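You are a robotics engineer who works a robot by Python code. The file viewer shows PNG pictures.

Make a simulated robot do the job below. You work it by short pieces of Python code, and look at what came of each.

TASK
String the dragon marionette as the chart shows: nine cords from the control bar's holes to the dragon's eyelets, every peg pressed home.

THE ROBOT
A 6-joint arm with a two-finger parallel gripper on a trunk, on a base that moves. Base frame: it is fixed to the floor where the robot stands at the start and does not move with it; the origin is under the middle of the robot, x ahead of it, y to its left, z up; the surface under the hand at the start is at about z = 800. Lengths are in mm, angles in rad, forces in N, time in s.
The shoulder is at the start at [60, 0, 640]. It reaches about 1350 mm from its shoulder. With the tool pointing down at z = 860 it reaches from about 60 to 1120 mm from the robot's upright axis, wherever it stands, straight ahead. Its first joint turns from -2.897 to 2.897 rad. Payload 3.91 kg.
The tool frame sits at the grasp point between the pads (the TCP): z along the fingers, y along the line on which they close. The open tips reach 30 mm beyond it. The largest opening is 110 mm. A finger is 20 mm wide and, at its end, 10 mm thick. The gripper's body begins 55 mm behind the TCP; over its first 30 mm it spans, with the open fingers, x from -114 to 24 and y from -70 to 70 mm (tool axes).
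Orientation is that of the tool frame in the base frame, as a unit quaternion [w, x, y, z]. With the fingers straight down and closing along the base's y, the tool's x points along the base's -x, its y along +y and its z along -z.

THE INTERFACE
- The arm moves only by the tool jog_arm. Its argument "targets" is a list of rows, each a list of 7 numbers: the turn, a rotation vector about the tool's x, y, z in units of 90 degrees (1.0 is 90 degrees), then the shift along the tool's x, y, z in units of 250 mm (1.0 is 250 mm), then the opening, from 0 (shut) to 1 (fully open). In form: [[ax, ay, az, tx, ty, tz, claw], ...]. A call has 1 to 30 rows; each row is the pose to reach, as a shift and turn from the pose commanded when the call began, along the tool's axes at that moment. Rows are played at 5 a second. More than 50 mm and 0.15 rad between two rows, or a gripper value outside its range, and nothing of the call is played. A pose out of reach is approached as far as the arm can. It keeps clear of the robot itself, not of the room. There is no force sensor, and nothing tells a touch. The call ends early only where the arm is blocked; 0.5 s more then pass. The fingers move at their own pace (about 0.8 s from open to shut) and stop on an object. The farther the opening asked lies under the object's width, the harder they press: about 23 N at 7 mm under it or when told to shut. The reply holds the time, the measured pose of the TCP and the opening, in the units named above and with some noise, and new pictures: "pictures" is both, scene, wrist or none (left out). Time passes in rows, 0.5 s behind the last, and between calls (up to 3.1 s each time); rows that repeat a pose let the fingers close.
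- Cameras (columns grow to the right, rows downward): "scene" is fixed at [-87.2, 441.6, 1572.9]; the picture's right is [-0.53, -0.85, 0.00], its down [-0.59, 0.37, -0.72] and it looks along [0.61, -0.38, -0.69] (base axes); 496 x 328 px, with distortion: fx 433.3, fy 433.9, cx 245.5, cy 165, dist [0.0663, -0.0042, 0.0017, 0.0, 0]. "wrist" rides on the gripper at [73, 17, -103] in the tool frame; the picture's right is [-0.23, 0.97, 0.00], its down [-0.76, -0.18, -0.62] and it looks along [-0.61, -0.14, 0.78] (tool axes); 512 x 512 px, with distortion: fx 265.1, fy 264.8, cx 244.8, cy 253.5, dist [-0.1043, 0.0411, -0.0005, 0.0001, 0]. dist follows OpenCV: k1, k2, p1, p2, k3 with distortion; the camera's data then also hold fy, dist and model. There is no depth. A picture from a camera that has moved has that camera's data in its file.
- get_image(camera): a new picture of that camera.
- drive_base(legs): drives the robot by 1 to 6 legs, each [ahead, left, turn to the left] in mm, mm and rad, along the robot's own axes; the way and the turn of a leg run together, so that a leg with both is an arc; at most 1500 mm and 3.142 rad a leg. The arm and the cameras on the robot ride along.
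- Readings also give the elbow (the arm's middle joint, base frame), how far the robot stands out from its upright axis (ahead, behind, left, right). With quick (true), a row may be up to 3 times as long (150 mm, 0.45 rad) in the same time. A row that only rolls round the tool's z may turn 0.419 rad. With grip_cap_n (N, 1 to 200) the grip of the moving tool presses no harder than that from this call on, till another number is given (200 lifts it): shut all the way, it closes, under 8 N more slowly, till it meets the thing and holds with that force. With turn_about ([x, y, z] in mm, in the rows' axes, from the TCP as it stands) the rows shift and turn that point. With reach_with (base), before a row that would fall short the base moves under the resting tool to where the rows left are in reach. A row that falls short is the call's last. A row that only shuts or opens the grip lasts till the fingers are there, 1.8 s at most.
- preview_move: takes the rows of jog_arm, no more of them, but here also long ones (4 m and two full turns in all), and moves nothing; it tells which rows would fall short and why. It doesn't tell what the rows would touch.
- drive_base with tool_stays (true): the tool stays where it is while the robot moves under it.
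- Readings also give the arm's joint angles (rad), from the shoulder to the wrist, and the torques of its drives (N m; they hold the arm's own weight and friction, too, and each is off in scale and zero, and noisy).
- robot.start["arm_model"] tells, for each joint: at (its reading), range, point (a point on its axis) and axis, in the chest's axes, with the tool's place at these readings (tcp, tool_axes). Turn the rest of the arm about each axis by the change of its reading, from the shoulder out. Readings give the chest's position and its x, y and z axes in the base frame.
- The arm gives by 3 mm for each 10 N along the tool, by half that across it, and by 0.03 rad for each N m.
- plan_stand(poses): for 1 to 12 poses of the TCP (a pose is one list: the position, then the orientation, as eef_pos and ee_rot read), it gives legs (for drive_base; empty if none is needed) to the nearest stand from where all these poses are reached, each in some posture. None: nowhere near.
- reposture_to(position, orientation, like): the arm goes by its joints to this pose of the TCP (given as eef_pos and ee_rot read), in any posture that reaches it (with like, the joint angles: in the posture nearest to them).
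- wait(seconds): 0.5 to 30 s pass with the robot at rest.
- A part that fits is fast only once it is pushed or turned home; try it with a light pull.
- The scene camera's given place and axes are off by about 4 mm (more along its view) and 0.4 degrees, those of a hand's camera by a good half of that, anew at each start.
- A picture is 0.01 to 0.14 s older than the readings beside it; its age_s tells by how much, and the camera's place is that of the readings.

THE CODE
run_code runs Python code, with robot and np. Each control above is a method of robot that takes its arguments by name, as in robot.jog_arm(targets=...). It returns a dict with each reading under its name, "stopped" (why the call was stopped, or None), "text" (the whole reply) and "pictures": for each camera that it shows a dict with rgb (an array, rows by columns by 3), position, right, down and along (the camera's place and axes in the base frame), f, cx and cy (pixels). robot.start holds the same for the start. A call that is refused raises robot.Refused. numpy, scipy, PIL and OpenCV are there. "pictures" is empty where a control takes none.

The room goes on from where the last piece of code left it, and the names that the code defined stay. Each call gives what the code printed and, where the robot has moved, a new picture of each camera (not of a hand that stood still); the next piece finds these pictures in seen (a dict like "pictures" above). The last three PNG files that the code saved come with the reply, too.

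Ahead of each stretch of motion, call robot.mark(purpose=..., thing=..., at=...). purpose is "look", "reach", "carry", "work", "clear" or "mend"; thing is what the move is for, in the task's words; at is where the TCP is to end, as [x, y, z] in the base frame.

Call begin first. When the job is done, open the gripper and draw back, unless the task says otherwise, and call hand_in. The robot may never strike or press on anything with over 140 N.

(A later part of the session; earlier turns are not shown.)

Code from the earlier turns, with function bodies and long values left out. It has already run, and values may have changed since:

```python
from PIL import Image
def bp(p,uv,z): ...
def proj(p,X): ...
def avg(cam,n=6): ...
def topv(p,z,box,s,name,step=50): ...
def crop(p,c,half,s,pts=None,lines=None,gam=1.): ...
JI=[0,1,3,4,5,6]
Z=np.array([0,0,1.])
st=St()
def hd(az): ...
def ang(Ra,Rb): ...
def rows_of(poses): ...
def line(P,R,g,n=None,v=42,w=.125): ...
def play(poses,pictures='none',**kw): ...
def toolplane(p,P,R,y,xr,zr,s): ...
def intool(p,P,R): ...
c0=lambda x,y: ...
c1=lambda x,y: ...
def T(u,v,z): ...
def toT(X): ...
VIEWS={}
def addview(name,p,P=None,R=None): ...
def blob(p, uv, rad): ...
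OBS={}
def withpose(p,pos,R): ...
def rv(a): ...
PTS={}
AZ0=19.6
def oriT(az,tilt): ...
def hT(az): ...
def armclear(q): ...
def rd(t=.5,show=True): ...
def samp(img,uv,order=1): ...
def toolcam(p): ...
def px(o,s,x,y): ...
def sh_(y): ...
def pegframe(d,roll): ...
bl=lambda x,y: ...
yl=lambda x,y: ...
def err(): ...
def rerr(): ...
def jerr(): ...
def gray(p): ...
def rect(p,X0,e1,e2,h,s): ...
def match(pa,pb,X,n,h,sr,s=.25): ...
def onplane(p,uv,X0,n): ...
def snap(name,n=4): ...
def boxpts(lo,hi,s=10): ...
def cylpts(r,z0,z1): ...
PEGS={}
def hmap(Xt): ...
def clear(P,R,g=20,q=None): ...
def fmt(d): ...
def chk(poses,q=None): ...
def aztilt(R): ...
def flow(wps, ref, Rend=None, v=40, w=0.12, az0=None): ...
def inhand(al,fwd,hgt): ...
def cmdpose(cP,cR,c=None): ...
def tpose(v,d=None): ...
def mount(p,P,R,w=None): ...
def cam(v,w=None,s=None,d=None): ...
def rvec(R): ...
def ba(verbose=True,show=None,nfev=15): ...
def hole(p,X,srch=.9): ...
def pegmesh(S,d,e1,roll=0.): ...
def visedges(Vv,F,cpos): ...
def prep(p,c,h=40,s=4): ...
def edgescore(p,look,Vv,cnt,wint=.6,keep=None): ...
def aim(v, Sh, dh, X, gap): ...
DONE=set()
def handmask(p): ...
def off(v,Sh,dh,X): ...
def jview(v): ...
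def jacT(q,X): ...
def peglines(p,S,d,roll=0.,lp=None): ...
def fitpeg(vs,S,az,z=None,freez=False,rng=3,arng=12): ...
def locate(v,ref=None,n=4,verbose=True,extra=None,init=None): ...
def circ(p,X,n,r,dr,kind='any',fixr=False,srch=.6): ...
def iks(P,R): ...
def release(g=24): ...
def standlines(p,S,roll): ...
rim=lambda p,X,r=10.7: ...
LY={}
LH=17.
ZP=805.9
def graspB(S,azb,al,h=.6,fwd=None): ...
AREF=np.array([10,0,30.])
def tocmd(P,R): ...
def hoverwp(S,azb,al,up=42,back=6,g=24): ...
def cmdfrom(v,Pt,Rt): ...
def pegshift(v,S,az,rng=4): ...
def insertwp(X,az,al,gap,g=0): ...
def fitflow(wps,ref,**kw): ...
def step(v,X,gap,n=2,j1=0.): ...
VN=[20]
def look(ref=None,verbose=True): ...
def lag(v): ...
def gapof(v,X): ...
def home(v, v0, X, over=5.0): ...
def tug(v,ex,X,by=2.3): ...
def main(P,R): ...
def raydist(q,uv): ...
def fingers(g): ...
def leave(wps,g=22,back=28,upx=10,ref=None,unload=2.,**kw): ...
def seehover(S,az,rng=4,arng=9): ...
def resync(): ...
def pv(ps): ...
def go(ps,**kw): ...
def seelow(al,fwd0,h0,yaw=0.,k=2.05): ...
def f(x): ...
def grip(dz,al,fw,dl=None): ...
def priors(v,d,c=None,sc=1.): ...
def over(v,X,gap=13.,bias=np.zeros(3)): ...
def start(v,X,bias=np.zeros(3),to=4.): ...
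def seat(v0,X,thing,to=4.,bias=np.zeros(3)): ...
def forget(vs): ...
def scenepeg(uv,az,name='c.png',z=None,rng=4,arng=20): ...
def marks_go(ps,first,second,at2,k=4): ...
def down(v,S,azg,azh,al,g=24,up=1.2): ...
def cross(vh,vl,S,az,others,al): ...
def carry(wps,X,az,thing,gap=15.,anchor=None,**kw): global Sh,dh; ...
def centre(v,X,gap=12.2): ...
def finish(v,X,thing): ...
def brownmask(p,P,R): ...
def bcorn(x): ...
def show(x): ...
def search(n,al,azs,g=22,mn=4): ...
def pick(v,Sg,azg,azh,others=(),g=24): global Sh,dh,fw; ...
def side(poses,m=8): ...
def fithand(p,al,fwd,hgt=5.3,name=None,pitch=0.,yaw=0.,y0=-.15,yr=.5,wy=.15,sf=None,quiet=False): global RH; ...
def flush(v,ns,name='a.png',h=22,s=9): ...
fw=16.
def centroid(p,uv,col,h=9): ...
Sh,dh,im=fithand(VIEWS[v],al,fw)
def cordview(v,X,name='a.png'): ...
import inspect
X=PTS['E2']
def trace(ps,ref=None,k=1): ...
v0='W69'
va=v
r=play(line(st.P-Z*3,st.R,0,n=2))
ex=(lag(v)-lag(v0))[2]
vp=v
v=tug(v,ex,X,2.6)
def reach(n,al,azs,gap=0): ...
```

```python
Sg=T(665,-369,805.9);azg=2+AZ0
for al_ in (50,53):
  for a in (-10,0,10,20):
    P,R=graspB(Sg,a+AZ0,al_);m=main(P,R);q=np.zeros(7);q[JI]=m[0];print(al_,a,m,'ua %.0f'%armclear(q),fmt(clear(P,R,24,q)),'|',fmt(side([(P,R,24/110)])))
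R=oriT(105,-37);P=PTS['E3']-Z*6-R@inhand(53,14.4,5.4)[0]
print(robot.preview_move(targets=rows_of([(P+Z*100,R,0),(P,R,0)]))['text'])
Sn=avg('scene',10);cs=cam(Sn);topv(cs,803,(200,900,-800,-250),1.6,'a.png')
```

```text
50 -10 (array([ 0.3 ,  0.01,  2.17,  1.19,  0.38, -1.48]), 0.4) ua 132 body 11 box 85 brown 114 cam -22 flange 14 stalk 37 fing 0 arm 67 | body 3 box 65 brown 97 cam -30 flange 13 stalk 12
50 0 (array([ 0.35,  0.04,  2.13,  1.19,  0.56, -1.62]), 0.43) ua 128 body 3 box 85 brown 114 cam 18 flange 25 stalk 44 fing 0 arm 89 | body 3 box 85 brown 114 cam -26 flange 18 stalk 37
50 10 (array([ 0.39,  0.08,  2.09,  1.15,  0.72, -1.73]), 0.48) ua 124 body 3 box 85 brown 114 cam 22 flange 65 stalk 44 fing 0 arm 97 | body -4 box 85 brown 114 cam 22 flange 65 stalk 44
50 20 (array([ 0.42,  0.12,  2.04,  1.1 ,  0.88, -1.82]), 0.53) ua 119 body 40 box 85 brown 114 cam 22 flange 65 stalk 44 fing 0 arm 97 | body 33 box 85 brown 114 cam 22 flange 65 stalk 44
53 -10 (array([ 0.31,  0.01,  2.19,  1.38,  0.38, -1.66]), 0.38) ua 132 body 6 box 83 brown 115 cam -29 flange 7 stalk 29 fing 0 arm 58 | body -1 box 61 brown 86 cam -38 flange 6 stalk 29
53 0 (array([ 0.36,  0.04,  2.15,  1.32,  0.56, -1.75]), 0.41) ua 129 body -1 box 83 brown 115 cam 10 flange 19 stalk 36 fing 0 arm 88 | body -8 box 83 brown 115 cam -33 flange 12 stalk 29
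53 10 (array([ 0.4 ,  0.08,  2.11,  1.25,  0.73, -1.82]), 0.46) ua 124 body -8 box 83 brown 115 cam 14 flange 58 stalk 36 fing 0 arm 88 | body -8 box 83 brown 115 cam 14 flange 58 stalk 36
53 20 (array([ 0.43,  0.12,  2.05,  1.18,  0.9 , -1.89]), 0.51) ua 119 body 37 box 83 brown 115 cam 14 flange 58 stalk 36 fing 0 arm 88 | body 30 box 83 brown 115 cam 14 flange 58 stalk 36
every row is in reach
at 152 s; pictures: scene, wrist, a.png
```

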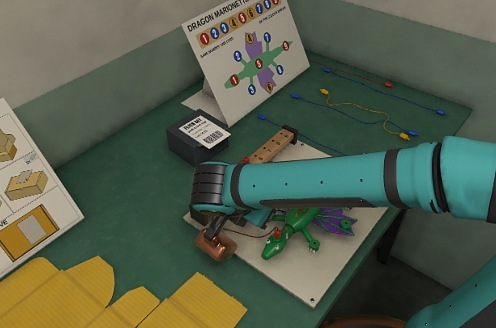

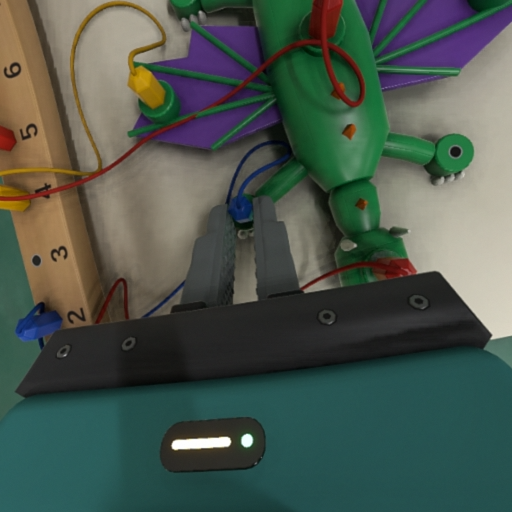

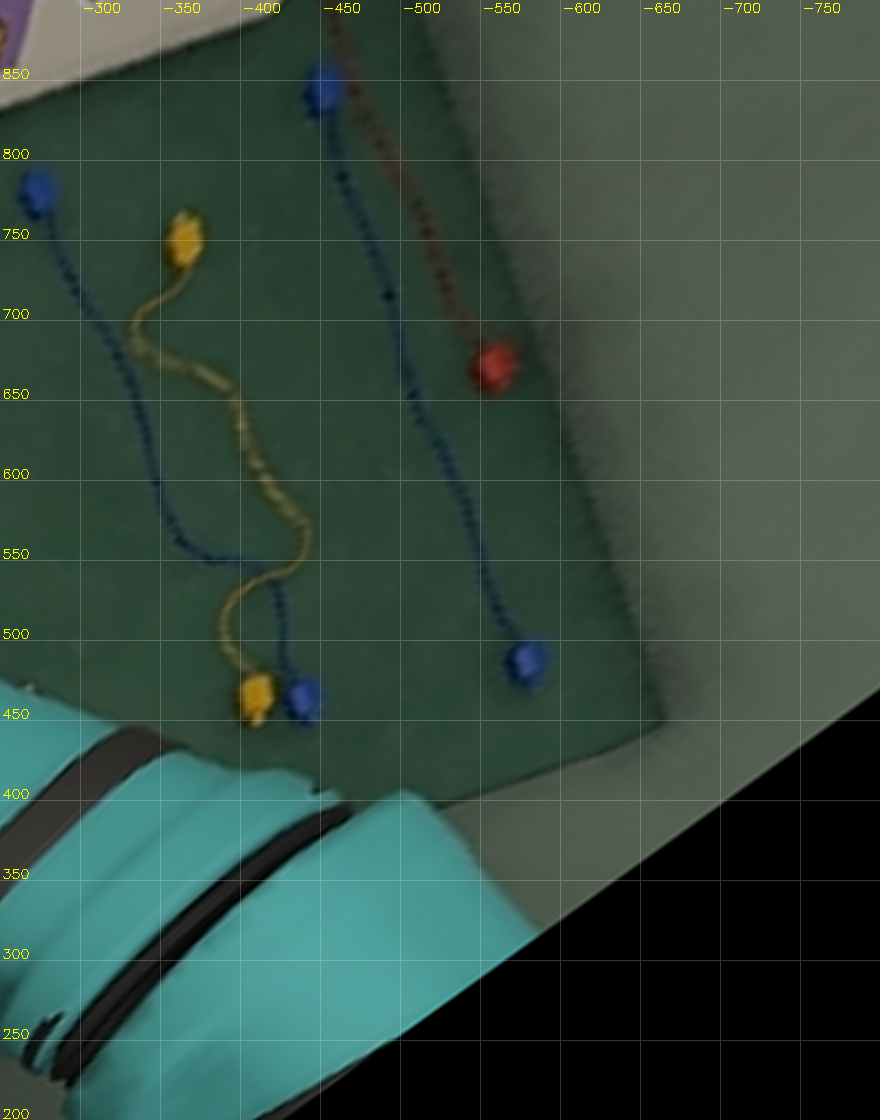

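```python
Sg,azg=scenepeg((325,92),-22)
for al_ in (46,48):
  for a in (-40,-30,-20,-10):
    P,R=graspB(Sg,a+AZ0,al_);m=main(P,R)
    if m is None: print(a,iks(P,R));continue
    q=np.zeros(7);q[JI]=m[0];print(al_,a,m,'ua %.0f'%armclear(q),fmt(clear(P,R,24,q)),iks(P,R))
reach('H6',48,[-35,-40,-45,-50,-55,-60])
for k in ('W68',): pass
print([k for k in VIEWS])
```

```text
peg [ 589.18 -594.43  805.9 ] -12.236055148587141
46 -40 (array([ 0.52,  0.13,  2.01,  0.51,  0.24, -0.61]), 0.56) ua 121 body 45 box 88 brown 114 cam 32 flange 73 stalk 54 fing 0 arm 109 [(array([ 0.52,  0.13,  2.01, -2.63, -0.24,  2.53]), 0.23), (array([ 0.52,  0.13,  2.01,  0.51,  0.24, -0.61]), 0.56)]
46 -30 (array([ 0.57,  0.14,  1.99,  0.85,  0.37, -1.09]), 0.58) ua 121 body 45 box 88 brown 114 cam 32 flange 73 stalk 54 fing 0 arm 109 [(array([ 0.57,  0.14,  1.99, -2.29, -0.37,  2.05]), 0.57), (array([ 0.57,  0.14,  1.99,  0.85,  0.37, -1.09]), 0.58)]
46 -20 (array([ 0.61,  0.16,  1.96,  0.97,  0.52, -1.35]), 0.6) ua 120 body 45 box 88 brown 114 cam 32 flange 73 stalk 54 fing 0 arm 109 [(array([ 0.61,  0.16,  1.96, -2.17, -0.52,  1.79]), 0.6), (array([ 0.61,  0.16,  1.96,  0.97,  0.52, -1.35]), 0.6)]
46 -10 (array([ 0.65,  0.19,  1.92,  0.99,  0.67, -1.51]), 0.65) ua 118 body 45 box 88 brown 114 cam 32 flange 73 stalk 54 fing 0 arm 109 [(array([ 0.65,  0.19,  1.92, -2.15, -0.67,  1.63]), 0.64), (array([ 0.65,  0.19,  1.92,  0.99,  0.67, -1.51]), 0.65)]
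48 -40 (array([ 0.52,  0.12,  2.02,  0.64,  0.21, -0.74]), 0.54) ua 121 body 43 box 87 brown 114 cam 27 flange 69 stalk 49 fing 0 arm 103 [(array([ 0.52,  0.12,  2.02, -2.5 , -0.2 ,  2.4 ]), 0.36), (array([ 0.52,  0.12,  2.02,  0.64,  0.21, -0.74]), 0.54)]
48 -30 (array([ 0.57,  0.14,  2.01,  0.97,  0.35, -1.21]), 0.56) ua 121 body 43 box 87 brown 114 cam 27 flange 69 stalk 49 fing 0 arm 103 [(array([ 0.57,  0.14,  2.01, -2.17, -0.35,  1.93]), 0.56), (array([ 0.57,  0.14,  2.01,  0.97,  0.35, -1.21]), 0.56)]
48 -20 (array([ 0.62,  0.16,  1.98,  1.06,  0.51, -1.43]), 0.59) ua 120 body 43 box 87 brown 114 cam 27 flange 69 stalk 49 fing 0 arm 103 [(array([ 0.62,  0.16,  1.98, -2.08, -0.51,  1.71]), 0.59), (array([ 0.62,  0.16,  1.98,  1.06,  0.51, -1.43]), 0.59)]
48 -10 (array([ 0.65,  0.19,  1.93,  1.06,  0.67, -1.58]), 0.63) ua 118 body 43 box 87 brown 114 cam 27 flange 69 stalk 49 fing 0 arm 103 [(array([ 0.65,  0.19,  1.93, -2.08, -0.67,  1.56]), 0.63), (array([ 0.65,  0.19,  1.93,  1.06,  0.67, -1.58]), 0.63)]
H6 48 -35 (array([0.06, 0.18, 1.82, 0.15, 1.86, 0.2 ]), 0.14) ua 101 body 21 box 92 brown 32 cam 195 flange 55 stalk 204 fing 2 arm 123
H6 48 -40 (array([0.08, 0.18, 1.82, 0.19, 1.85, 0.26]), 0.16) ua 102 body 28 box 92 brown 32 cam 195 flange 131 stalk 204 fing 2 arm 166
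H6 48 -45 (array([0.1 , 0.17, 1.83, 0.24, 1.84, 0.32]), 0.17) ua 104 body 35 box 92 brown 32 cam 195 flange 131 stalk 204 fing 2 arm 169
H6 48 -50 (array([0.12, 0.16, 1.84, 0.28, 1.82, 0.39]), 0.19) ua 106 body 51 box 92 brown 32 cam 195 flange 131 stalk 204 fing 2 arm 165
H6 48 -55 (array([0.14, 0.15, 1.85, 0.32, 1.8 , 0.45]), 0.21) ua 108 body 51 box 92 brown 32 cam 195 flange 122 stalk 204 fing 2 arm 163
H6 48 -60 (array([0.16, 0.14, 1.87, 0.36, 1.77, 0.5 ]), 0.23) ua 110 body 51 box 85 brown 25 cam 195 flange 105 stalk 204 fing 2 arm 148
['S', 'W0', 'W1', 'W2', 'W3', 'W4', 'W5', 'W6', 'W7', 'W8', 'W9', 'W10', 'W11', 'W12', 'W13', 'W14', 'W15', 'W16', 'W17', 'W18', 'W19', 'W20', 'W21', 'W22', 'W23', 'W24', 'W25', 'W26', 'W27', 'W28', 'W29', 'W30', 'Sx', 'W31', 'W32', 'W33', 'W34', 'W35', 'W36', 'W37', 'W38', 'W39', 'W40', 'W41', 'W42', 'W43', 'W44', 'W45', 'W46', 'W47', 'W48', 'W49', 'W50', 'W51', 'W52', 'W53', 'W54', 'W55', 'W56', 'W57', 'W58', 'W59', 'W60', 'W61', 'W62', 'W63', 'W64', 'W65', 'W66', 'W67', 'W68', 'W69', 'W70', 'W71', 'W72', 'W73']
at 152 s; pictures: c.png
```

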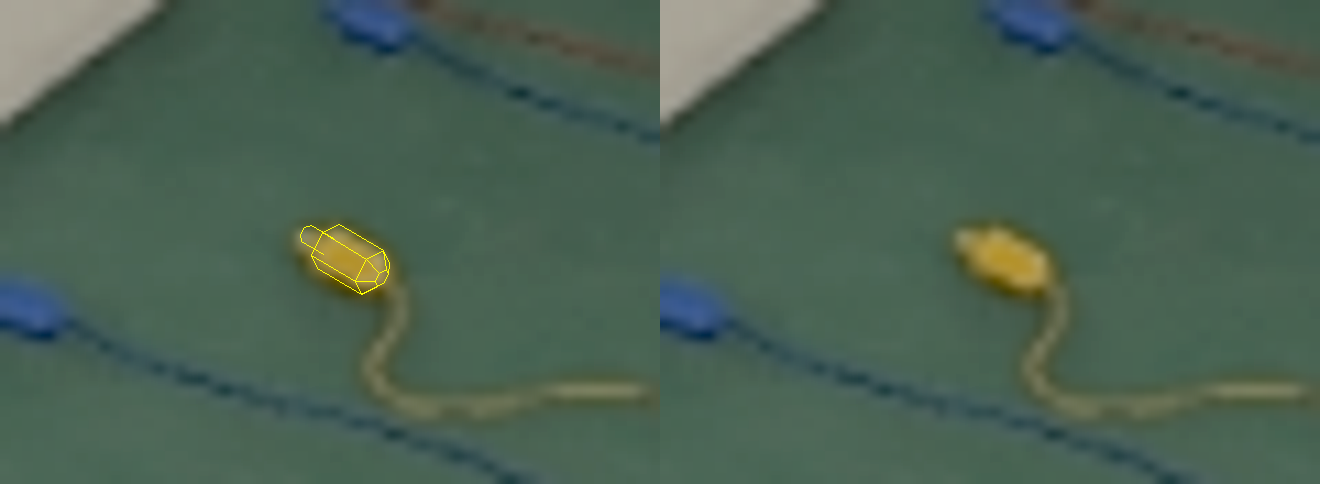

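```python
al=48;azh=-14+AZ0
hw=hoverwp(Sg,azh,al,g=26)
ps=leave([(440,-95,950,65,-22,24),(530,-420,940,10,24,26),hw],back=26,upx=16);c_=chk(ps[2:]);print(c_)
trace(ps,AREF)
```

```text
n 22 q [ 0.65  0.14  1.92  0.98  0.65 -1.42] margin 0.26 upperarm 123 maxdq 0.13 | body 40 box 78 brown 28 cam 68 flange 110 stalk 90 fing 4 arm 145
[418. -76. 833.] [ 85. -37.] [-0.58 -0.28  2.33 -0.62  1.38 -1.03] 
[418. -76. 833.] [ 85. -37.] [-0.58 -0.28  2.33 -0.62  1.38 -1.03] 
[419. -68. 847.] [ 85. -37.] [-0.6  -0.29  2.31 -0.61  1.41 -1.04] 
[420. -61. 878.] [ 85. -37.] [-0.62 -0.3   2.25 -0.6   1.47 -1.06] 
[425. -68. 911.] [ 80. -33.] [-0.56 -0.3   2.18 -0.53  1.52 -1.08] 
[431. -77. 933.] [ 74. -29.] [-0.49 -0.3   2.11 -0.46  1.55 -1.09] 
[436. -87. 946.] [ 69. -25.] [-0.42 -0.29  2.07 -0.39  1.56 -1.08] 
[ 442. -100.  950.] [ 63. -21.] [-0.35 -0.28  2.04 -0.32  1.55 -1.07] 
[ 449. -118.  950.] [ 58. -16.] [-0.26 -0.27  2.02 -0.25  1.53 -1.06] 
[ 457. -143.  950.] [ 52. -12.] [-0.17 -0.25  2.   -0.19  1.5  -1.07] 
[ 466. -172.  949.] [47. -8.] [-0.07 -0.23  1.98 -0.12  1.46 -1.08] 
[ 475. -204.  948.] [42. -3.] [ 0.03 -0.21  1.95 -0.05  1.43 -1.09] 
[ 484. -238.  947.] [36.  1.] [ 0.12 -0.18  1.93  0.02  1.39 -1.1 ] 
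[ 494. -275.  946.] [31.  6.] [ 0.21 -0.16  1.91  0.09  1.35 -1.11] 
[ 503. -311.  945.] [26. 10.] [ 0.29 -0.12  1.88  0.16  1.3  -1.11] 
[ 512. -348.  944.] [20. 15.] [ 0.36 -0.09  1.86  0.23  1.26 -1.12] 
[ 521. -385.  942.] [15. 19.] [ 0.42 -0.06  1.84  0.31  1.2  -1.12] 
[ 530. -419.  940.] [10. 24.] [ 0.48 -0.04  1.83  0.38  1.14 -1.12] 
[ 538. -453.  933.] [ 5. 29.] [ 0.52 -0.01  1.83  0.46  1.06 -1.13] 
[ 546. -487.  917.] [ 0. 34.] [ 0.56  0.02  1.84  0.56  0.97 -1.16] 
[ 553. -520.  895.] [-5. 38.] [ 0.59  0.05  1.87  0.66  0.86 -1.2 ] 
[ 560. -551.  872.] [-9. 43.] [ 0.62  0.09  1.89  0.78  0.76 -1.28] 
[ 566. -576.  852.] [-12.  46.] [ 0.64  0.12  1.91  0.91  0.69 -1.37] 
[ 569. -589.  842.] [-14.  48.] [ 0.65  0.14  1.92  0.98  0.65 -1.42]
at 152 s; pictures: none, as the robot has not moved
```

```python
r=marks_go(ps,'the blue peg in the far front leg','first peg of yellow cord 6',graspB(Sg,azh,al)[0])
v,Sg,azg=seehover(Sg,azg,rng=5,arng=12)
```

```text
t 158.2 cmd [ 717.85 -365.75  869.3 ] err [-0.45  2.15 -1.  ] rot err deg [0.2  0.17 0.14] open 25.6
W74 peg [ 590.82 -594.31  805.9 ] az -9.0 shift [1.64 0.12 0.  ]
at 158 s; pictures: scene, wrist, b.png
```

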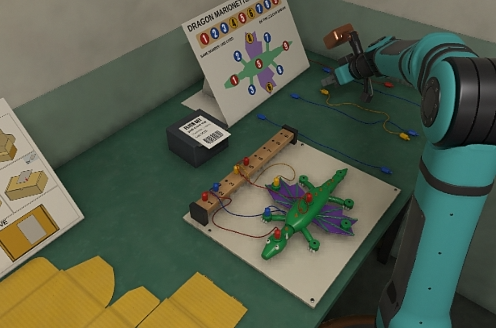

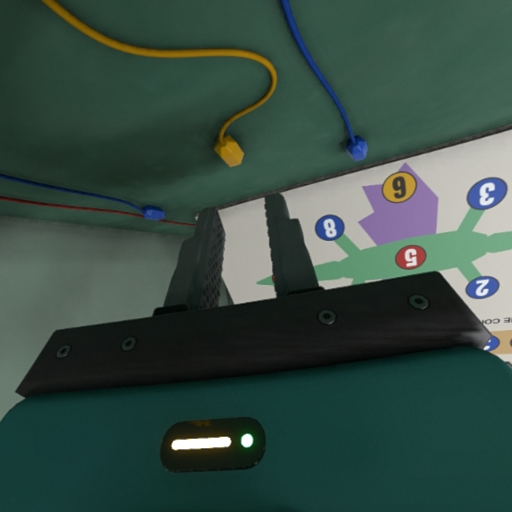

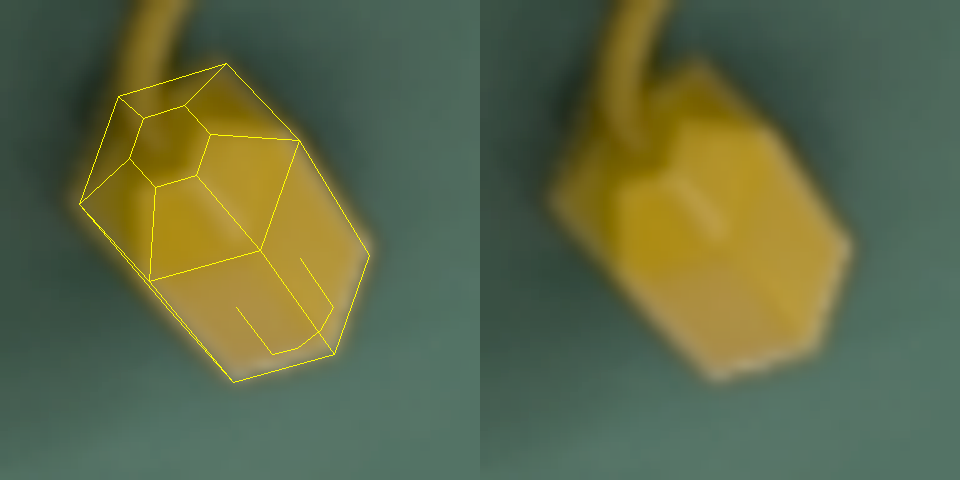

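```python
addview('Sx',avg('scene',12));cs=cam('Sx')
Image.fromarray(crop(cs,(280,205),(90,62),8,gam=.7)[0]).save('a.png')
c=cam(v)
S2=bp(c,np.array([357,149.]),ZP)+hd(AZ0-5)*8;S2,a2=fitpeg([v],S2,AZ0-5,rng=4,arng=12);LY['b2f']=(S2,a2);print('b2f',toT(S2),a2-AZ0)
S3=bp(c,np.array([153,213.]),ZP)+hd(AZ0)*8;S3,a3=fitpeg([v],S3,AZ0,rng=5,arng=12);LY['b3f']=(S3,a3);print('b3f',toT(S3),a3-AZ0)
Image.fromarray(np.hstack([crop(c,proj(c,S_-hd(a_)*6),(20,20),10,lines=peglines(c,S_,hd(a_)),gam=.7)[0] for S_,a_ in(LY['b2f'],LY['b3f'])])).save('d.png')
azh=azg
ok=pick(v,Sg,azg,azh,others=('b2f',));print(ok,st.last['opening'],Sh,dh,fw)
Image.open('a.png').save('a.png');Image.open('d.png').save('d.png')
```

```text
b2f [ 649.79 -516.44  805.9 ] 7.48021759226404
b3f [ 651.72 -708.31  805.9 ] 2.976520994078946
n 4 q [ 0.66  0.2   1.92  1.06  0.69 -1.59] margin 0.64 upperarm 117 maxdq 0.05 | body 44 box 88 brown 116 cam 28 flange 70 stalk 50 fing 2 arm 105
t 159.5 cmd [ 725.46 -369.48  829.62] err [ 0.94  2.68 -0.12] rot err deg [0.24 0.29 0.28] open 24.7
in hand: height 2.91 y 0.67 fwd 15.8 roll 0 size 6.77; score 5.00
hand higher than planned by 2.27; fwd est 19.7; mid y 0.67
cross: fwd 13.8 height 3.5; worst px 0.1
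t 160.4 cmd [ 723.47 -369.85  827.87] err [ 0.73  0.25 -0.57] rot err deg [ 0.22 -0.07  0.13] open 12.7
in hand: height 4.95 y -0.11 fwd 15.8 roll 3 size 6.82; score 4.92
True 12.7 [-4.24 -0.11 38.42] [-0.67  0.    0.74] 15.782612127177165
at 160 s; pictures: scene, wrist, b.png, a.png, d.png
```

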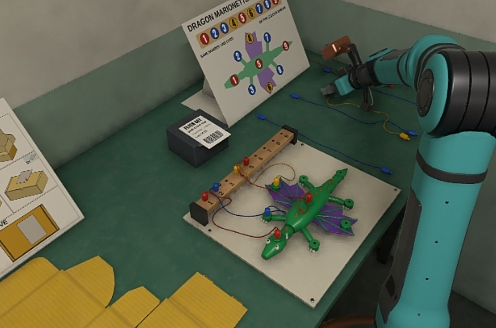

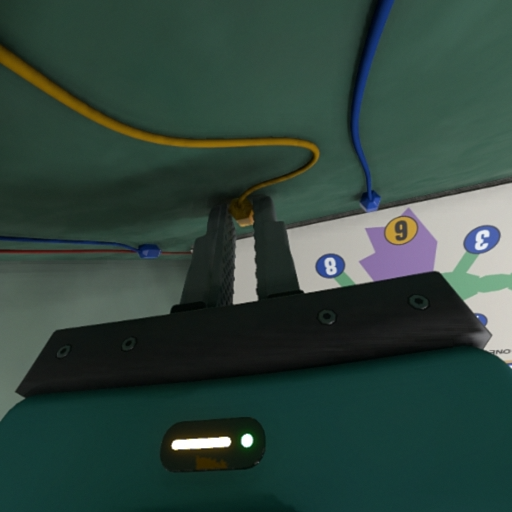

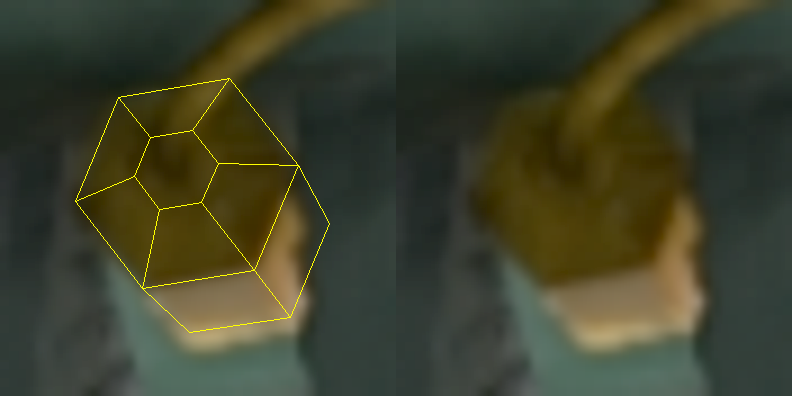

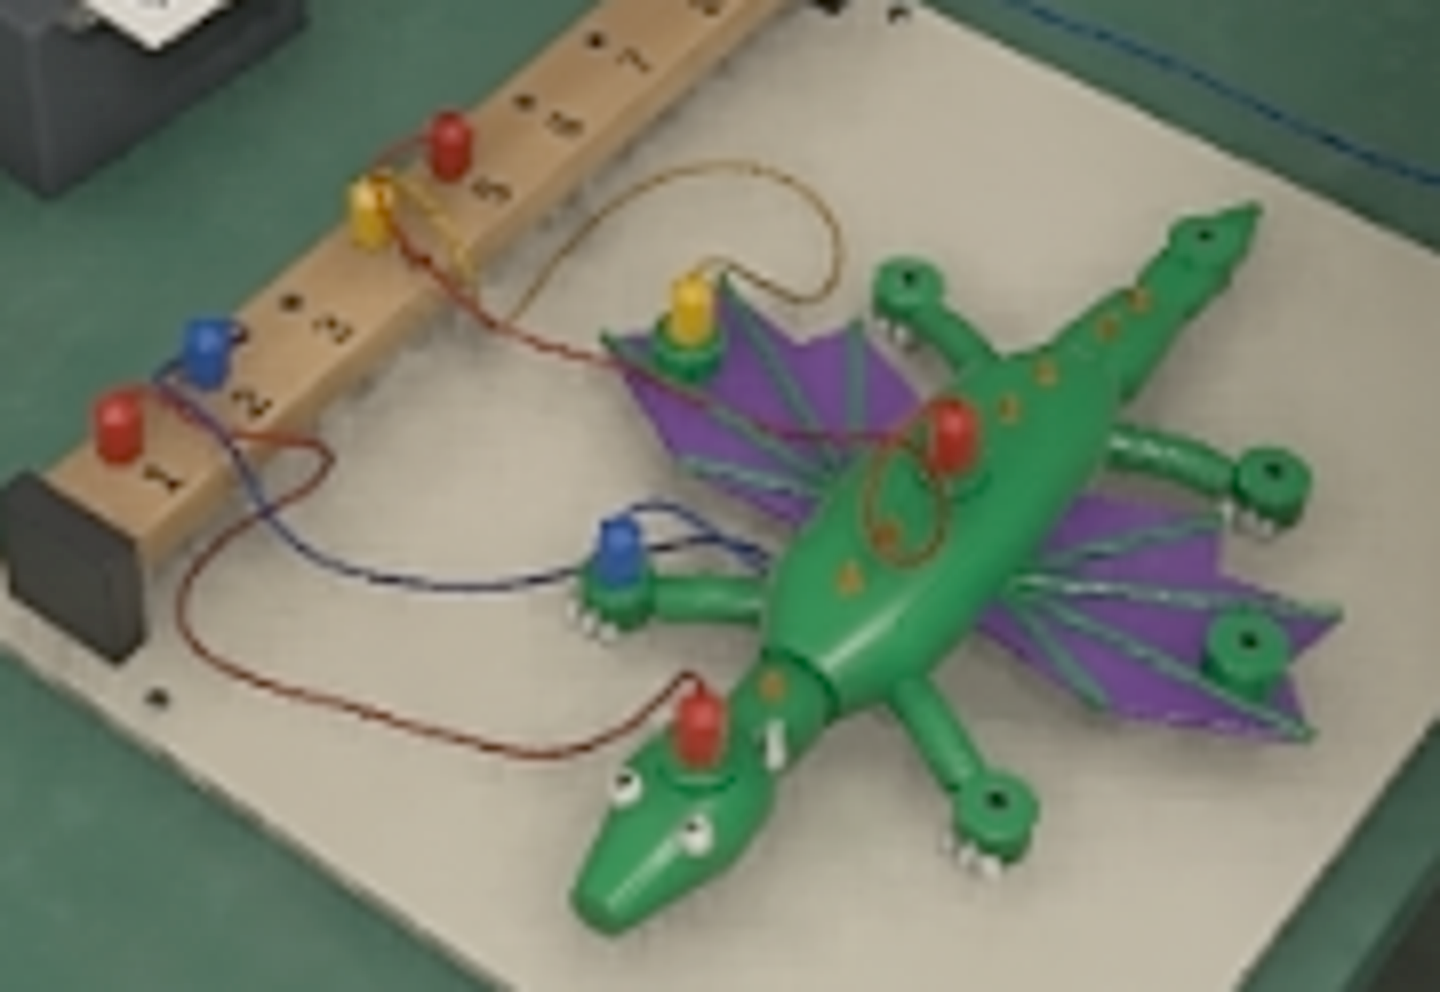

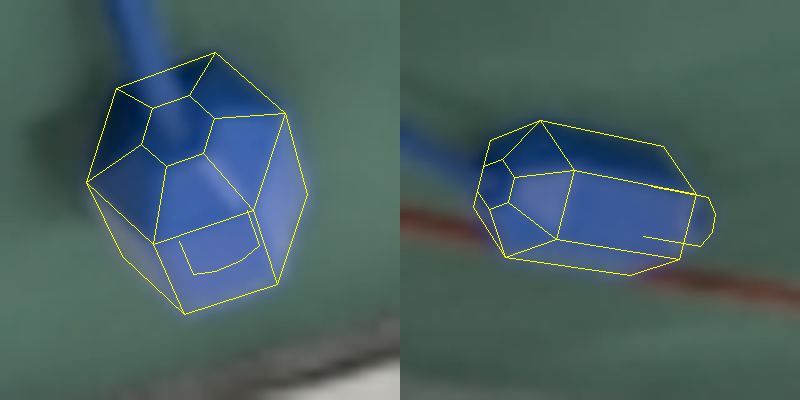

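```python
X=PTS['H6']
wps=[(578,-580,865,-12,38,0),(545,-410,950,-30,0,0),(540,-215,915,-50,-38,0)]
ps=fitflow(wps+[insertwp(X,-52,al,15)],Sh);print(chk(ps),fmt(side(ps)));trace(ps)
```

```text
n 17 q [0.13 0.15 1.83 0.3  1.83 0.42] margin 0.12 upperarm 108 maxdq 0.26 | body 61 box 104 brown 45 cam 47 flange 89 stalk 69 fing 16 arm 125 body 55 box 104 brown 45 cam 47 flange 89 stalk 69
[ 586. -594.  820.] [-10.  46.] [ 0.65  0.18  1.91  0.97  0.7  -1.49] 
[ 581. -587.  849.] [-11.  41.] [ 0.63  0.15  1.86  0.77  0.73 -1.27] 
[ 575. -572.  876.] [-13.  35.] [ 0.6   0.12  1.81  0.54  0.8  -1.01] 
[ 568. -549.  898.] [-16.  28.] [ 0.55  0.09  1.78  0.36  0.89 -0.8 ] 
[ 561. -521.  916.] [-19.  22.] [ 0.51  0.07  1.75  0.22  1.   -0.61] 
[ 555. -490.  932.] [-22.  16.] [ 0.46  0.05  1.72  0.12  1.12 -0.46] 
[ 550. -458.  943.] [-25.  10.] [ 0.41  0.04  1.7   0.05  1.24 -0.32] 
[ 546. -426.  949.] [-28.   3.] [ 0.36  0.04  1.68  0.01  1.36 -0.21] 
[ 544. -396.  950.] [-31.  -3.] [ 0.31  0.05  1.67 -0.01  1.47 -0.11] 
[ 543. -366.  948.] [-35.  -9.] [ 0.28  0.07  1.66 -0.    1.57 -0.01] 
[ 542. -335.  945.] [-38. -15.] [0.24 0.08 1.66 0.02 1.67 0.08] 
[ 541. -304.  941.] [-41. -22.] [0.21 0.09 1.67 0.06 1.75 0.16] 
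[ 541. -272.  935.] [-44. -28.] [0.19 0.1  1.68 0.12 1.82 0.25] 
[ 540. -239.  926.] [-48. -34.] [0.17 0.12 1.71 0.19 1.87 0.33] 
[ 540. -206.  906.] [-51. -39.] [0.14 0.13 1.76 0.26 1.89 0.4 ] 
[ 542. -193.  877.] [-52. -41.] [0.13 0.14 1.81 0.29 1.86 0.42] 
[ 543. -188.  861.] [-52. -42.] [0.13 0.15 1.83 0.3  1.83 0.42]
at 160 s; pictures: none, as the robot has not moved
```

```python
src=inspect.getsource(fithand).replace("    return S,d,im","    FS[0]=-best.fun\n    return S,d,im")
FS=[0];exec(src)
def pitchscan(v,al,fw,ps=(-8,-6,-4,-2,0,2,4,6,8),name=None):
    out=[]
    for p_ in ps:
        S,d,im=fithand(VIEWS[v],al,fw,pitch=p_,quiet=True);out.append((FS[0],p_,S,d,im))
    print(v,' '.join('%d:%.2f'%(o[1],o[0]) for o in out));b=max(out,key=lambda o:o[0])
    if name: Image.fromarray(b[4]).save(name)
    return b
b=pitchscan('W%d'%(VN[0]-1),al,fw,name='a.png');print(b[1:4],Sh,dh)
b2=pitchscan('W69',53,15.4,name='b.png');b3=pitchscan('W73',53,15.4,name='c.png')
```

```text
W76 -8:4.79 -6:4.83 -4:4.87 -2:4.90 0:4.92 2:4.94 4:4.95 6:4.98 8:4.99
(8, array([-2.38, -0.17, 39.87]), array([-0.56,  0.  ,  0.83])) [-4.24 -0.11 38.42] [-0.67  0.    0.74]
W69 -8:5.18 -6:5.19 -4:5.19 -2:5.18 0:5.17 2:5.13 4:5.11 6:5.11 8:5.15
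W73 -8:4.50 -6:4.52 -4:4.54 -2:4.55 0:4.56 2:4.58 4:4.59 6:4.73 8:4.77
at 160 s; pictures: a.png, b.png, c.png
```

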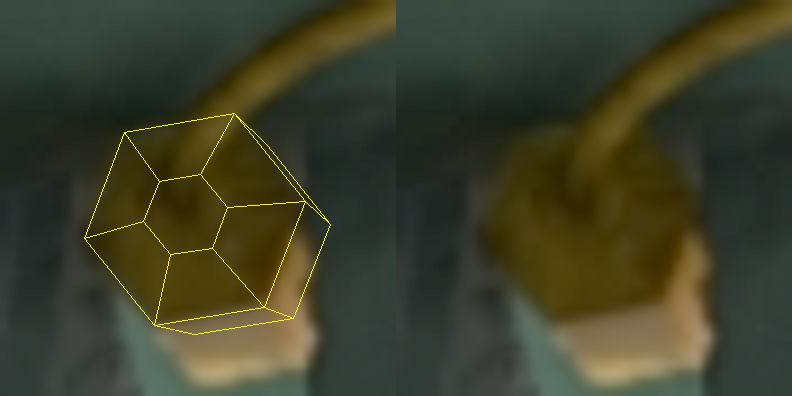

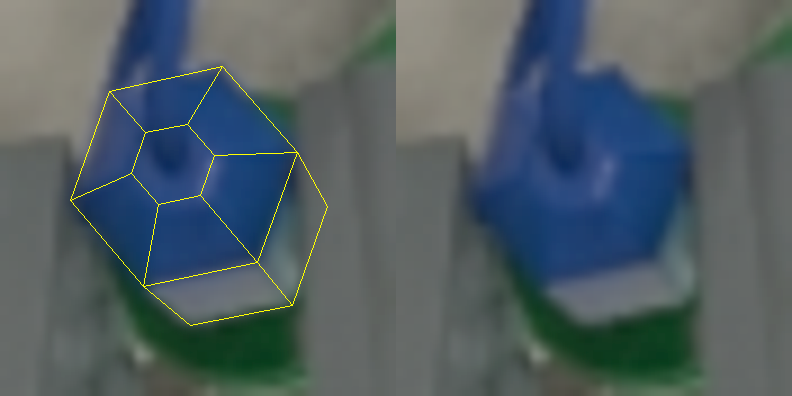

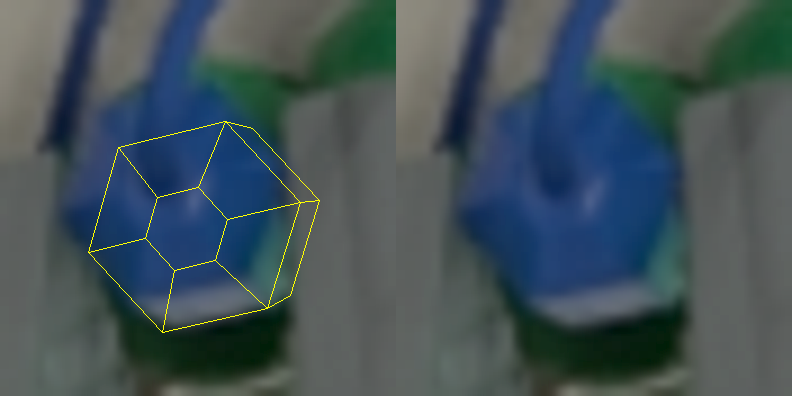

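```python
from scipy.ndimage import map_coordinates as mc_, gaussian_filter as gf_
def pitchof(v,S,d,name=None,lo=-9,hi=3):
    p=VIEWS[v];tc=mount(p,np.zeros(3),np.eye(3));Y=np.array([0,1.,0]);rear=S-d*LH
    im=np.stack([gf_(p['rgb'][:,:,k].astype(float),.5) for k in range(3)]);ps_=np.arange(lo,hi+.1,.25);g=[]
    def col(pt):
        d2=rv(Y*np.radians(pt))@d;n=np.array([-d2[2],0,d2[0]])
        uv=proj(tc,np.array([rear+d2*LH+n*5.85+Y*y for y in np.linspace(-1.8,1.8,7)]))
        return np.array([mc_(im[k],[uv[:,1],uv[:,0]],order=3).mean() for k in range(3)])
    g=np.array([np.linalg.norm(col(x+.7)-col(x-.7)) for x in ps_]);pt=ps_[g.argmax()]
    d2=rv(Y*np.radians(pt))@d;S2=rear+d2*LH
    print(v,'pitch %.1f'%pt,np.round(g[::4]))
    if name:
        Vv,F=pegmesh(S2,d2,Y,0);uv=proj(tc,Vv);c=proj(tc,S-d*12)
        Image.fromarray(np.hstack([crop(p,c,(22,22),9,lines=[(uv[a],uv[b]) for a,b in visedges(Vv,F,tc['position'])],gam=.7)[0],crop(p,c,(22,22),9,gam=.7)[0]])).save(name)
    return S2,d2,pt
for k,a_,f_ in [('W76',48,15.8),('W69',53,15.4),('W70',53,15.4),('W67',53,15.4),('W66',53,15.4)]:
    S_,d_,_=fithand(VIEWS[k],a_,f_,quiet=True);pitchof(k,S_,d_,name='a.png' if k=='W76' else None)
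S_,d_,_=fithand(VIEWS['W69'],53,15.4,quiet=True);pitchof('W73',S_,d_)
for k in ['W%d'%i for i in range(56,65)]:
    if VIEWS[k]['g']<14:
        S_,d_,_=fithand(VIEWS[k],48,15.3,quiet=True);pitchof(k,S_,d_)
```

```text
W76 pitch -4.2 [ 4.  6. 11. 20. 30. 34. 27. 12.  7. 15. 16. 13.  9.]
W69 pitch -4.2 [ 1.  4. 11. 22. 33. 38. 30. 14.  3.  3.  3.  4.  6.]
W70 pitch -4.2 [ 2.  4. 12. 24. 35. 39. 30. 15.  4.  2.  3.  3.  6.]
W67 pitch -4.0 [3. 3. 3. 5. 7. 9. 7. 4. 6. 8. 7. 6. 8.]
W66 pitch -0.8 [ 0.  1.  1.  4.  5.  5.  5.  8. 12. 10.  6.  2.  3.]
W73 pitch -0.2 [ 1.  1.  1.  1.  1.  3. 12. 25. 36. 39. 29. 14.  4.]
W58 pitch -1.2 [ 1.  1.  2.  2.  3.  4.  6.  9. 10.  8.  5.  4.  5.]
W59 pitch 0.8 [ 1.  1.  1.  1.  1.  2.  3.  3.  5.  9. 10.  8.  5.]
W60 pitch 0.2 [ 5.  4.  3.  2.  2.  4.  5.  6.  9. 12. 11.  8.  5.]
W61 pitch -1.0 [2. 2. 2. 2. 2. 3. 5. 8. 9. 8. 5. 3. 2.]
W62 pitch -4.2 [ 1.  1.  3.  7. 10. 11.  9.  6.  3.  2.  2.  1.  1.]
W63 pitch -1.2 [ 1.  1.  1.  1.  1.  4.  9. 15. 16. 12.  6.  3.  2.]
W64 pitch -1.2 [ 0.  0.  1.  1.  1.  4.  9. 14. 14. 10.  5.  3.  2.]
at 160 s; pictures: a.png
```

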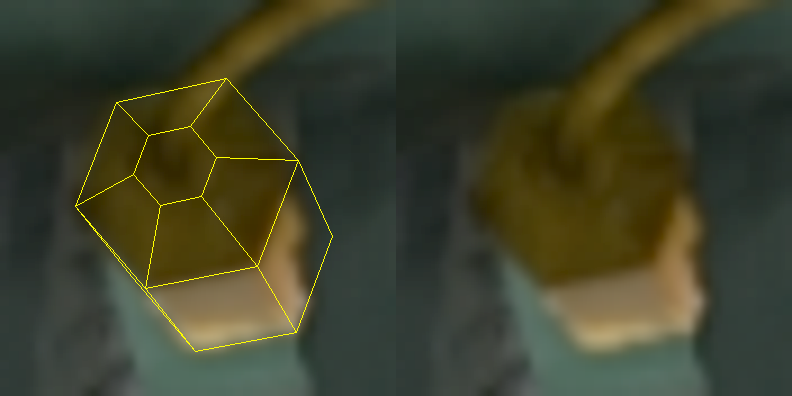

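```python
def repitch(v,base=-.7,k=1.):
    global al,fw,Sh,dh
    _,_,pt=pitchof(v,Sh,dh);pt=(pt-base)*k;rear=Sh-dh*LH;al=al+pt;dh=inhand(al,0,0)[1];Sh=rear+dh*LH;fw=(Sh-AREF)@dh;print('al %.1f fw %.1f'%(al,fw))
repitch('W76',k=.85)
wps=[(578,-580,865,-12,36,0),(545,-410,940,-32,-2,0),(540,-215,905,-54,-39,0)]
ps=fitflow(wps+[insertwp(X,-56,al,15)],Sh);print(fmt(side(ps)))
v=carry(wps,X,-56,'yellow cord 6, to bar hole 6')
pitchof(v,Sh,dh)
```

```text
W76 pitch -4.2 [ 4.  6. 11. 20. 30. 34. 27. 12.  7. 15. 16. 13.  9.]
al 45.0 fw 16.0
body 61 box 94 brown 31 cam 48 flange 90 stalk 70
n 17 q [0.15 0.16 1.83 0.35 1.85 0.46] margin 0.13 upperarm 106 maxdq 0.24 | body 61 box 101 brown 38 cam 48 flange 90 stalk 70 fing 15 arm 126
t 164.7 cmd [593.    -8.9  891.47] err [2.3  0.2  0.03] rot err deg [0.25 0.05 0.13] open 12.7
W77 E7 E9 H3 E8 rms 0.18 true-cmd [3.25 0.73 0.3 ] [ 0.25 -0.03  0.32]
in hand: height 5.37 y -0.30 fwd 16.0 roll -1 size 6.65; score 5.49
tip-hole: along hand 2.46, across 2.34; shoulder gap 15.35; lean 0.29 deg
W77 pitch 1.0 [ 3.  3.  3.  2.  2.  2.  1.  6. 15. 23. 26. 22. 14.]
at 165 s; pictures: scene, wrist, b.png, a.png
```

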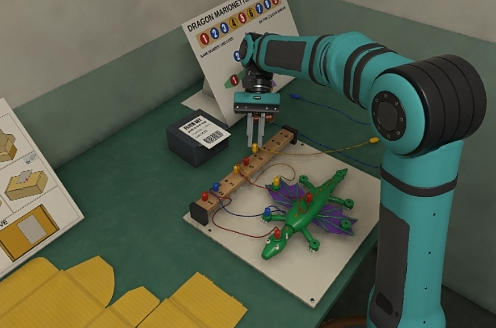

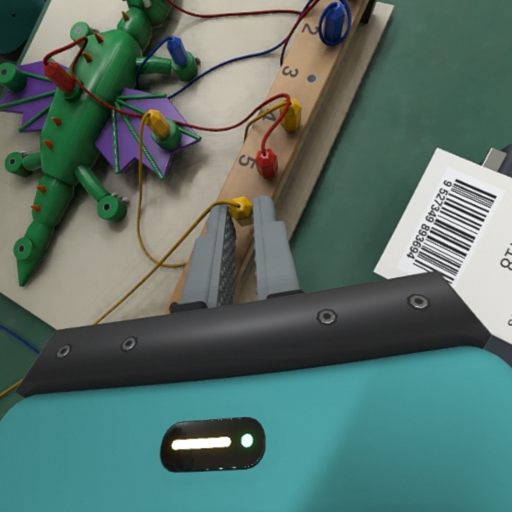

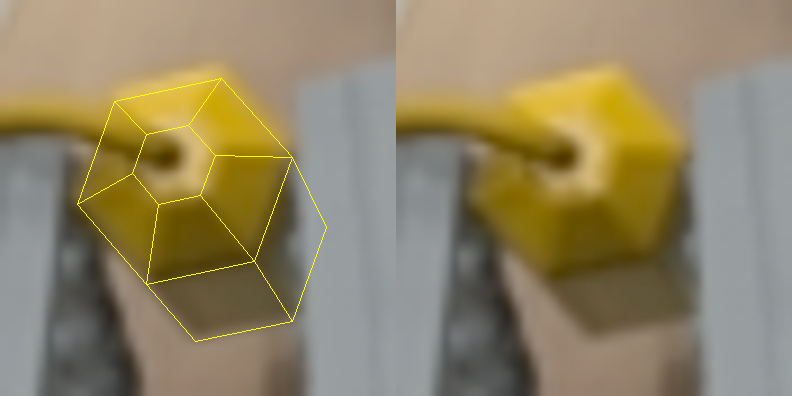

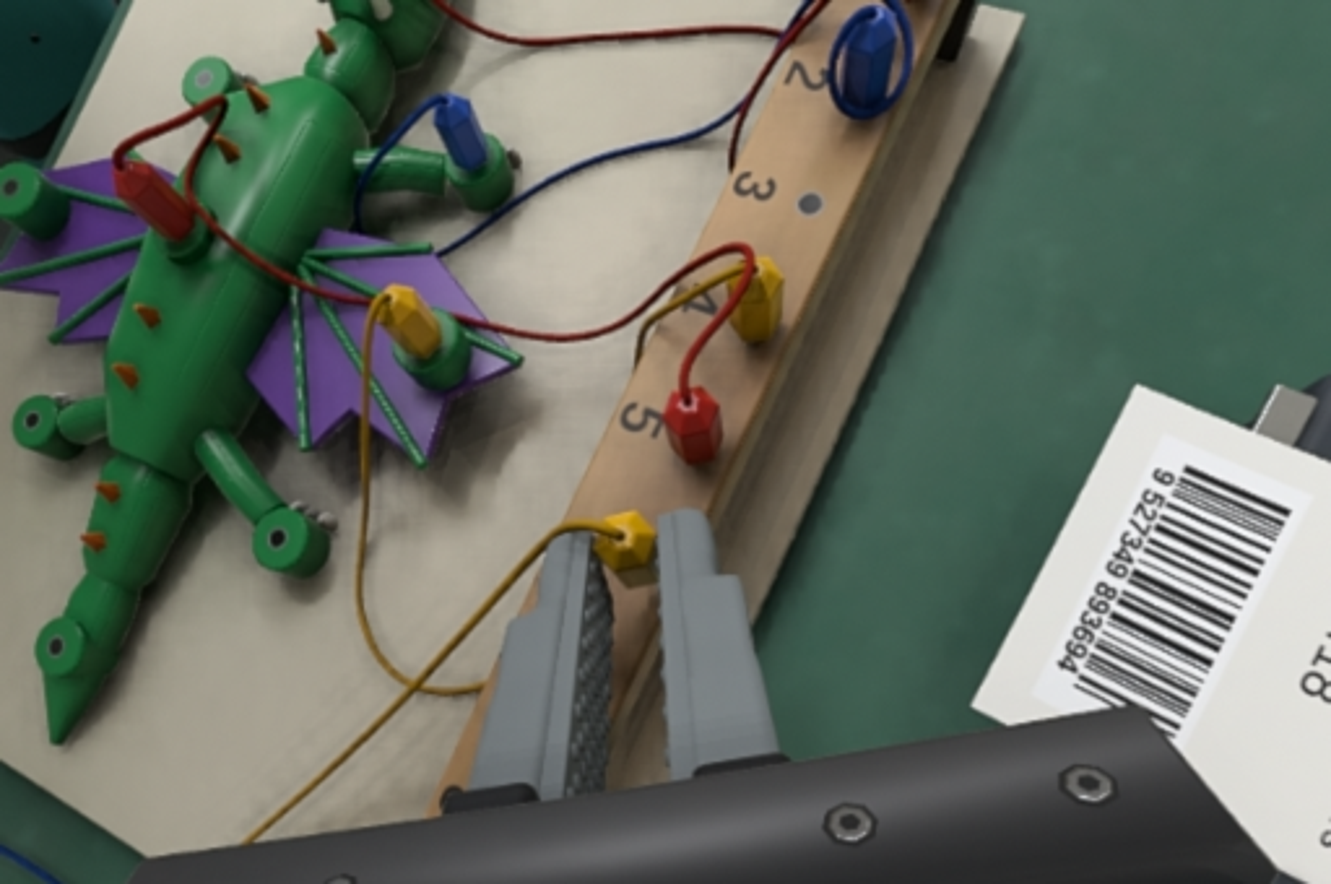

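```python
def resid(v):
    c=cam(v);print({k[1]:np.round(proj(c,PTS[k[1]])-uv,2).tolist() for k,uv in OBS.items() if k[0]==v})
resid(v)
v,o=centre(v,X);resid(v)
cordview(v,X)
```

```text
{'E7': [-0.12, -0.13], 'E9': [0.09, 0.45], 'H3': [0.03, -0.0], 'E8': [-0.0, -0.02]}
step [-3.37 -0.44 -3.15] dq [ 1.4  -3.41 10.42 -1.62 -6.14 -3.75]
t 165.5 cmd [589.63  -9.34 888.31] err [ 0.87 -1.06  0.49] rot err deg [ 0.1  -0.01  0.4 ] open 12.7
W78 E7 E9 H3 E8 rms 0.18 true-cmd [ 1.71 -0.57  0.47] [ 0.17 -0.05  0.37]
tip-hole: along hand -0.44, across -2.01; shoulder gap 12.35; lean 0.20 deg
{'E7': [-0.13, -0.09], 'E9': [0.11, 0.48], 'H3': [0.03, 0.02], 'E8': [-0.01, -0.08]}
at 165 s; pictures: scene, wrist, a.png
```

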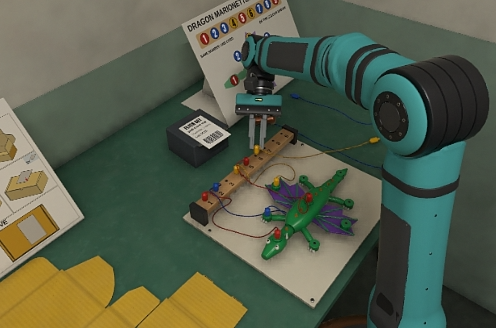

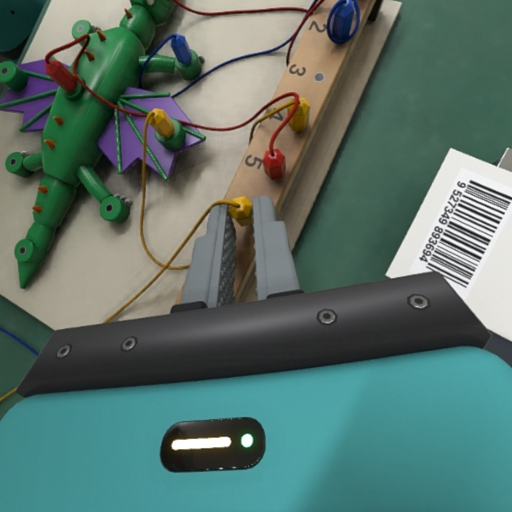

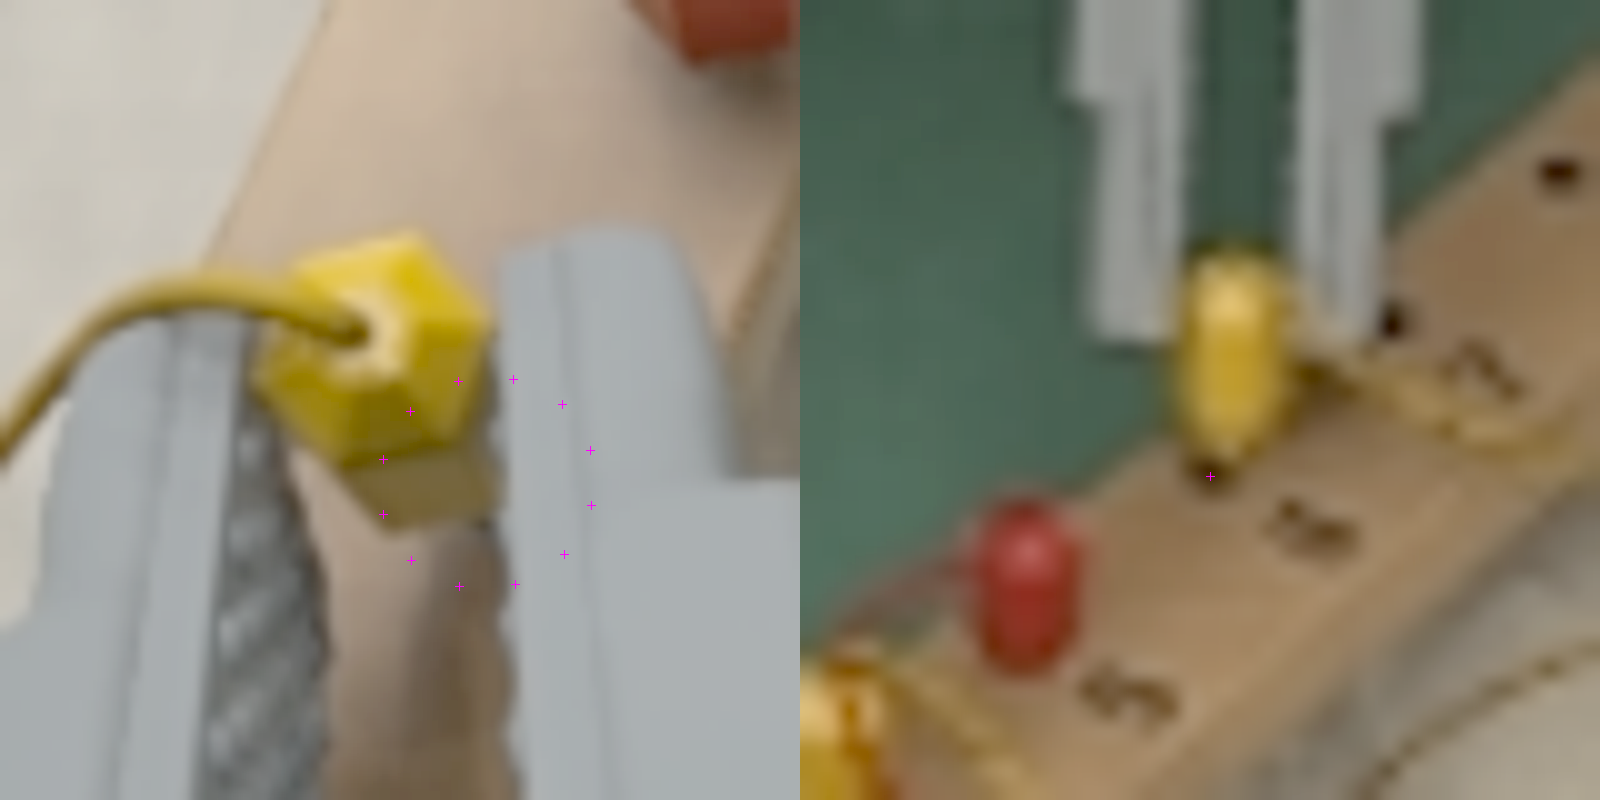

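```python
dl=step(v,X,11.8)*[.6,.6,1];go([(st.P+dl,st.R,0)]*1);v=look();o=off(v,Sh,dh,X)
```

```text
step [ 1.54  1.37 -0.55] dq [-2.42  2.43 -2.05  1.57 -1.12  2.02]
t 166.2 cmd [590.55  -8.52 887.77] err [ 0.85 -1.08  2.53] rot err deg [0.19 0.07 0.27] open 12.7
W79 E7 H3 rms 0.02 true-cmd [ 1.3  -0.61  0.84] [ 0.15 -0.05  0.33]
tip-hole: along hand -0.48, across -1.07; shoulder gap 12.16; lean 0.18 deg
at 166 s; pictures: scene, wrist
```

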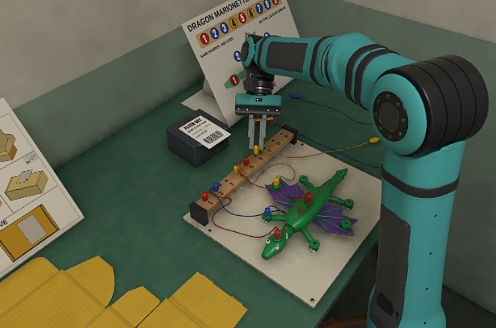

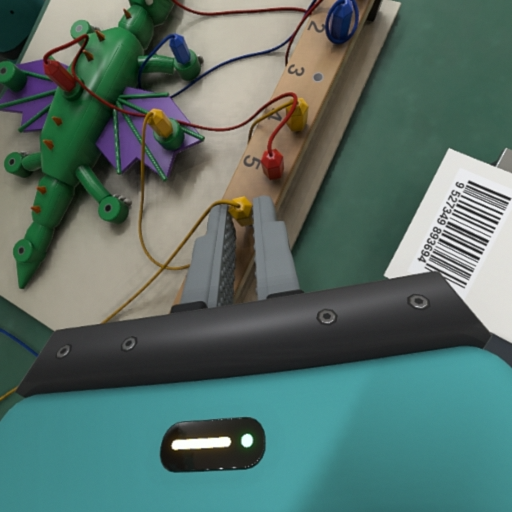

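```python
v0=v;n1=VN[0];v,ok=seat(v,X,'yellow peg of cord 6 into bar hole 6');print(ok);forget(['W%d'%i for i in range(n1,VN[0])]) if ok else None
```

```text
step [ 1.02  0.58 -8.16] dq [ -1.12   6.28   7.82  -0.6  -13.59  -4.05]
t 167.2 cmd [591.57  -7.93 879.6 ] err [-0.37 -0.37  1.6 ] rot err deg [0.31 0.3  0.36] open 12.7
W80 E7 E9 H3 rms 0.23 true-cmd [ 1.77 -0.57  2.05] [0.3  0.17 0.41]
tip-hole: along hand 0.16, across 0.27; shoulder gap 5.31; lean 0.41 deg
extra lag 1.31 [-0.75, -28.63, -1.22, -16.85, 0.28, 0.17, -0.28]
in hand: height 5.42 y -0.22 fwd 16.0 roll -1 size 6.68; score 5.29
t 168.2 cmd [591.57  -7.93 870.6 ] err [ 1.33 -0.67  4.6 ] rot err deg [0.49 0.51 0.32] open 12.7
W81 E7 E9 H3 rms 0.21 true-cmd [ 1.9  -0.72  4.84] [0.44 0.43 0.43]
tip-hole: along hand 0.15, across 0.18; shoulder gap -0.78; lean 0.69 deg
pressed: extra lag 4.22 [-0.82, -24.86, -1.12, -16.21, -0.27, -1.45, -0.23]
in hand: height 5.39 y -0.20 fwd 16.0 roll -2 size 6.63; score 5.22
t 168.9 cmd [591.57  -7.93 877.42] err [ 1.23 -0.47 -2.02] rot err deg [0.12 0.2  0.32] open 12.7
W82 E7 E9 H3 rms 0.21 true-cmd [ 1.79 -0.53 -1.71] [0.15 0.16 0.46]
pull: hand rose 0.11 of 2.6 [-0.99, -33.05, -0.89, -21.68, 0.92, 1.26, -0.24]
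True
at 169 s; pictures: scene, wrist, b.png
```

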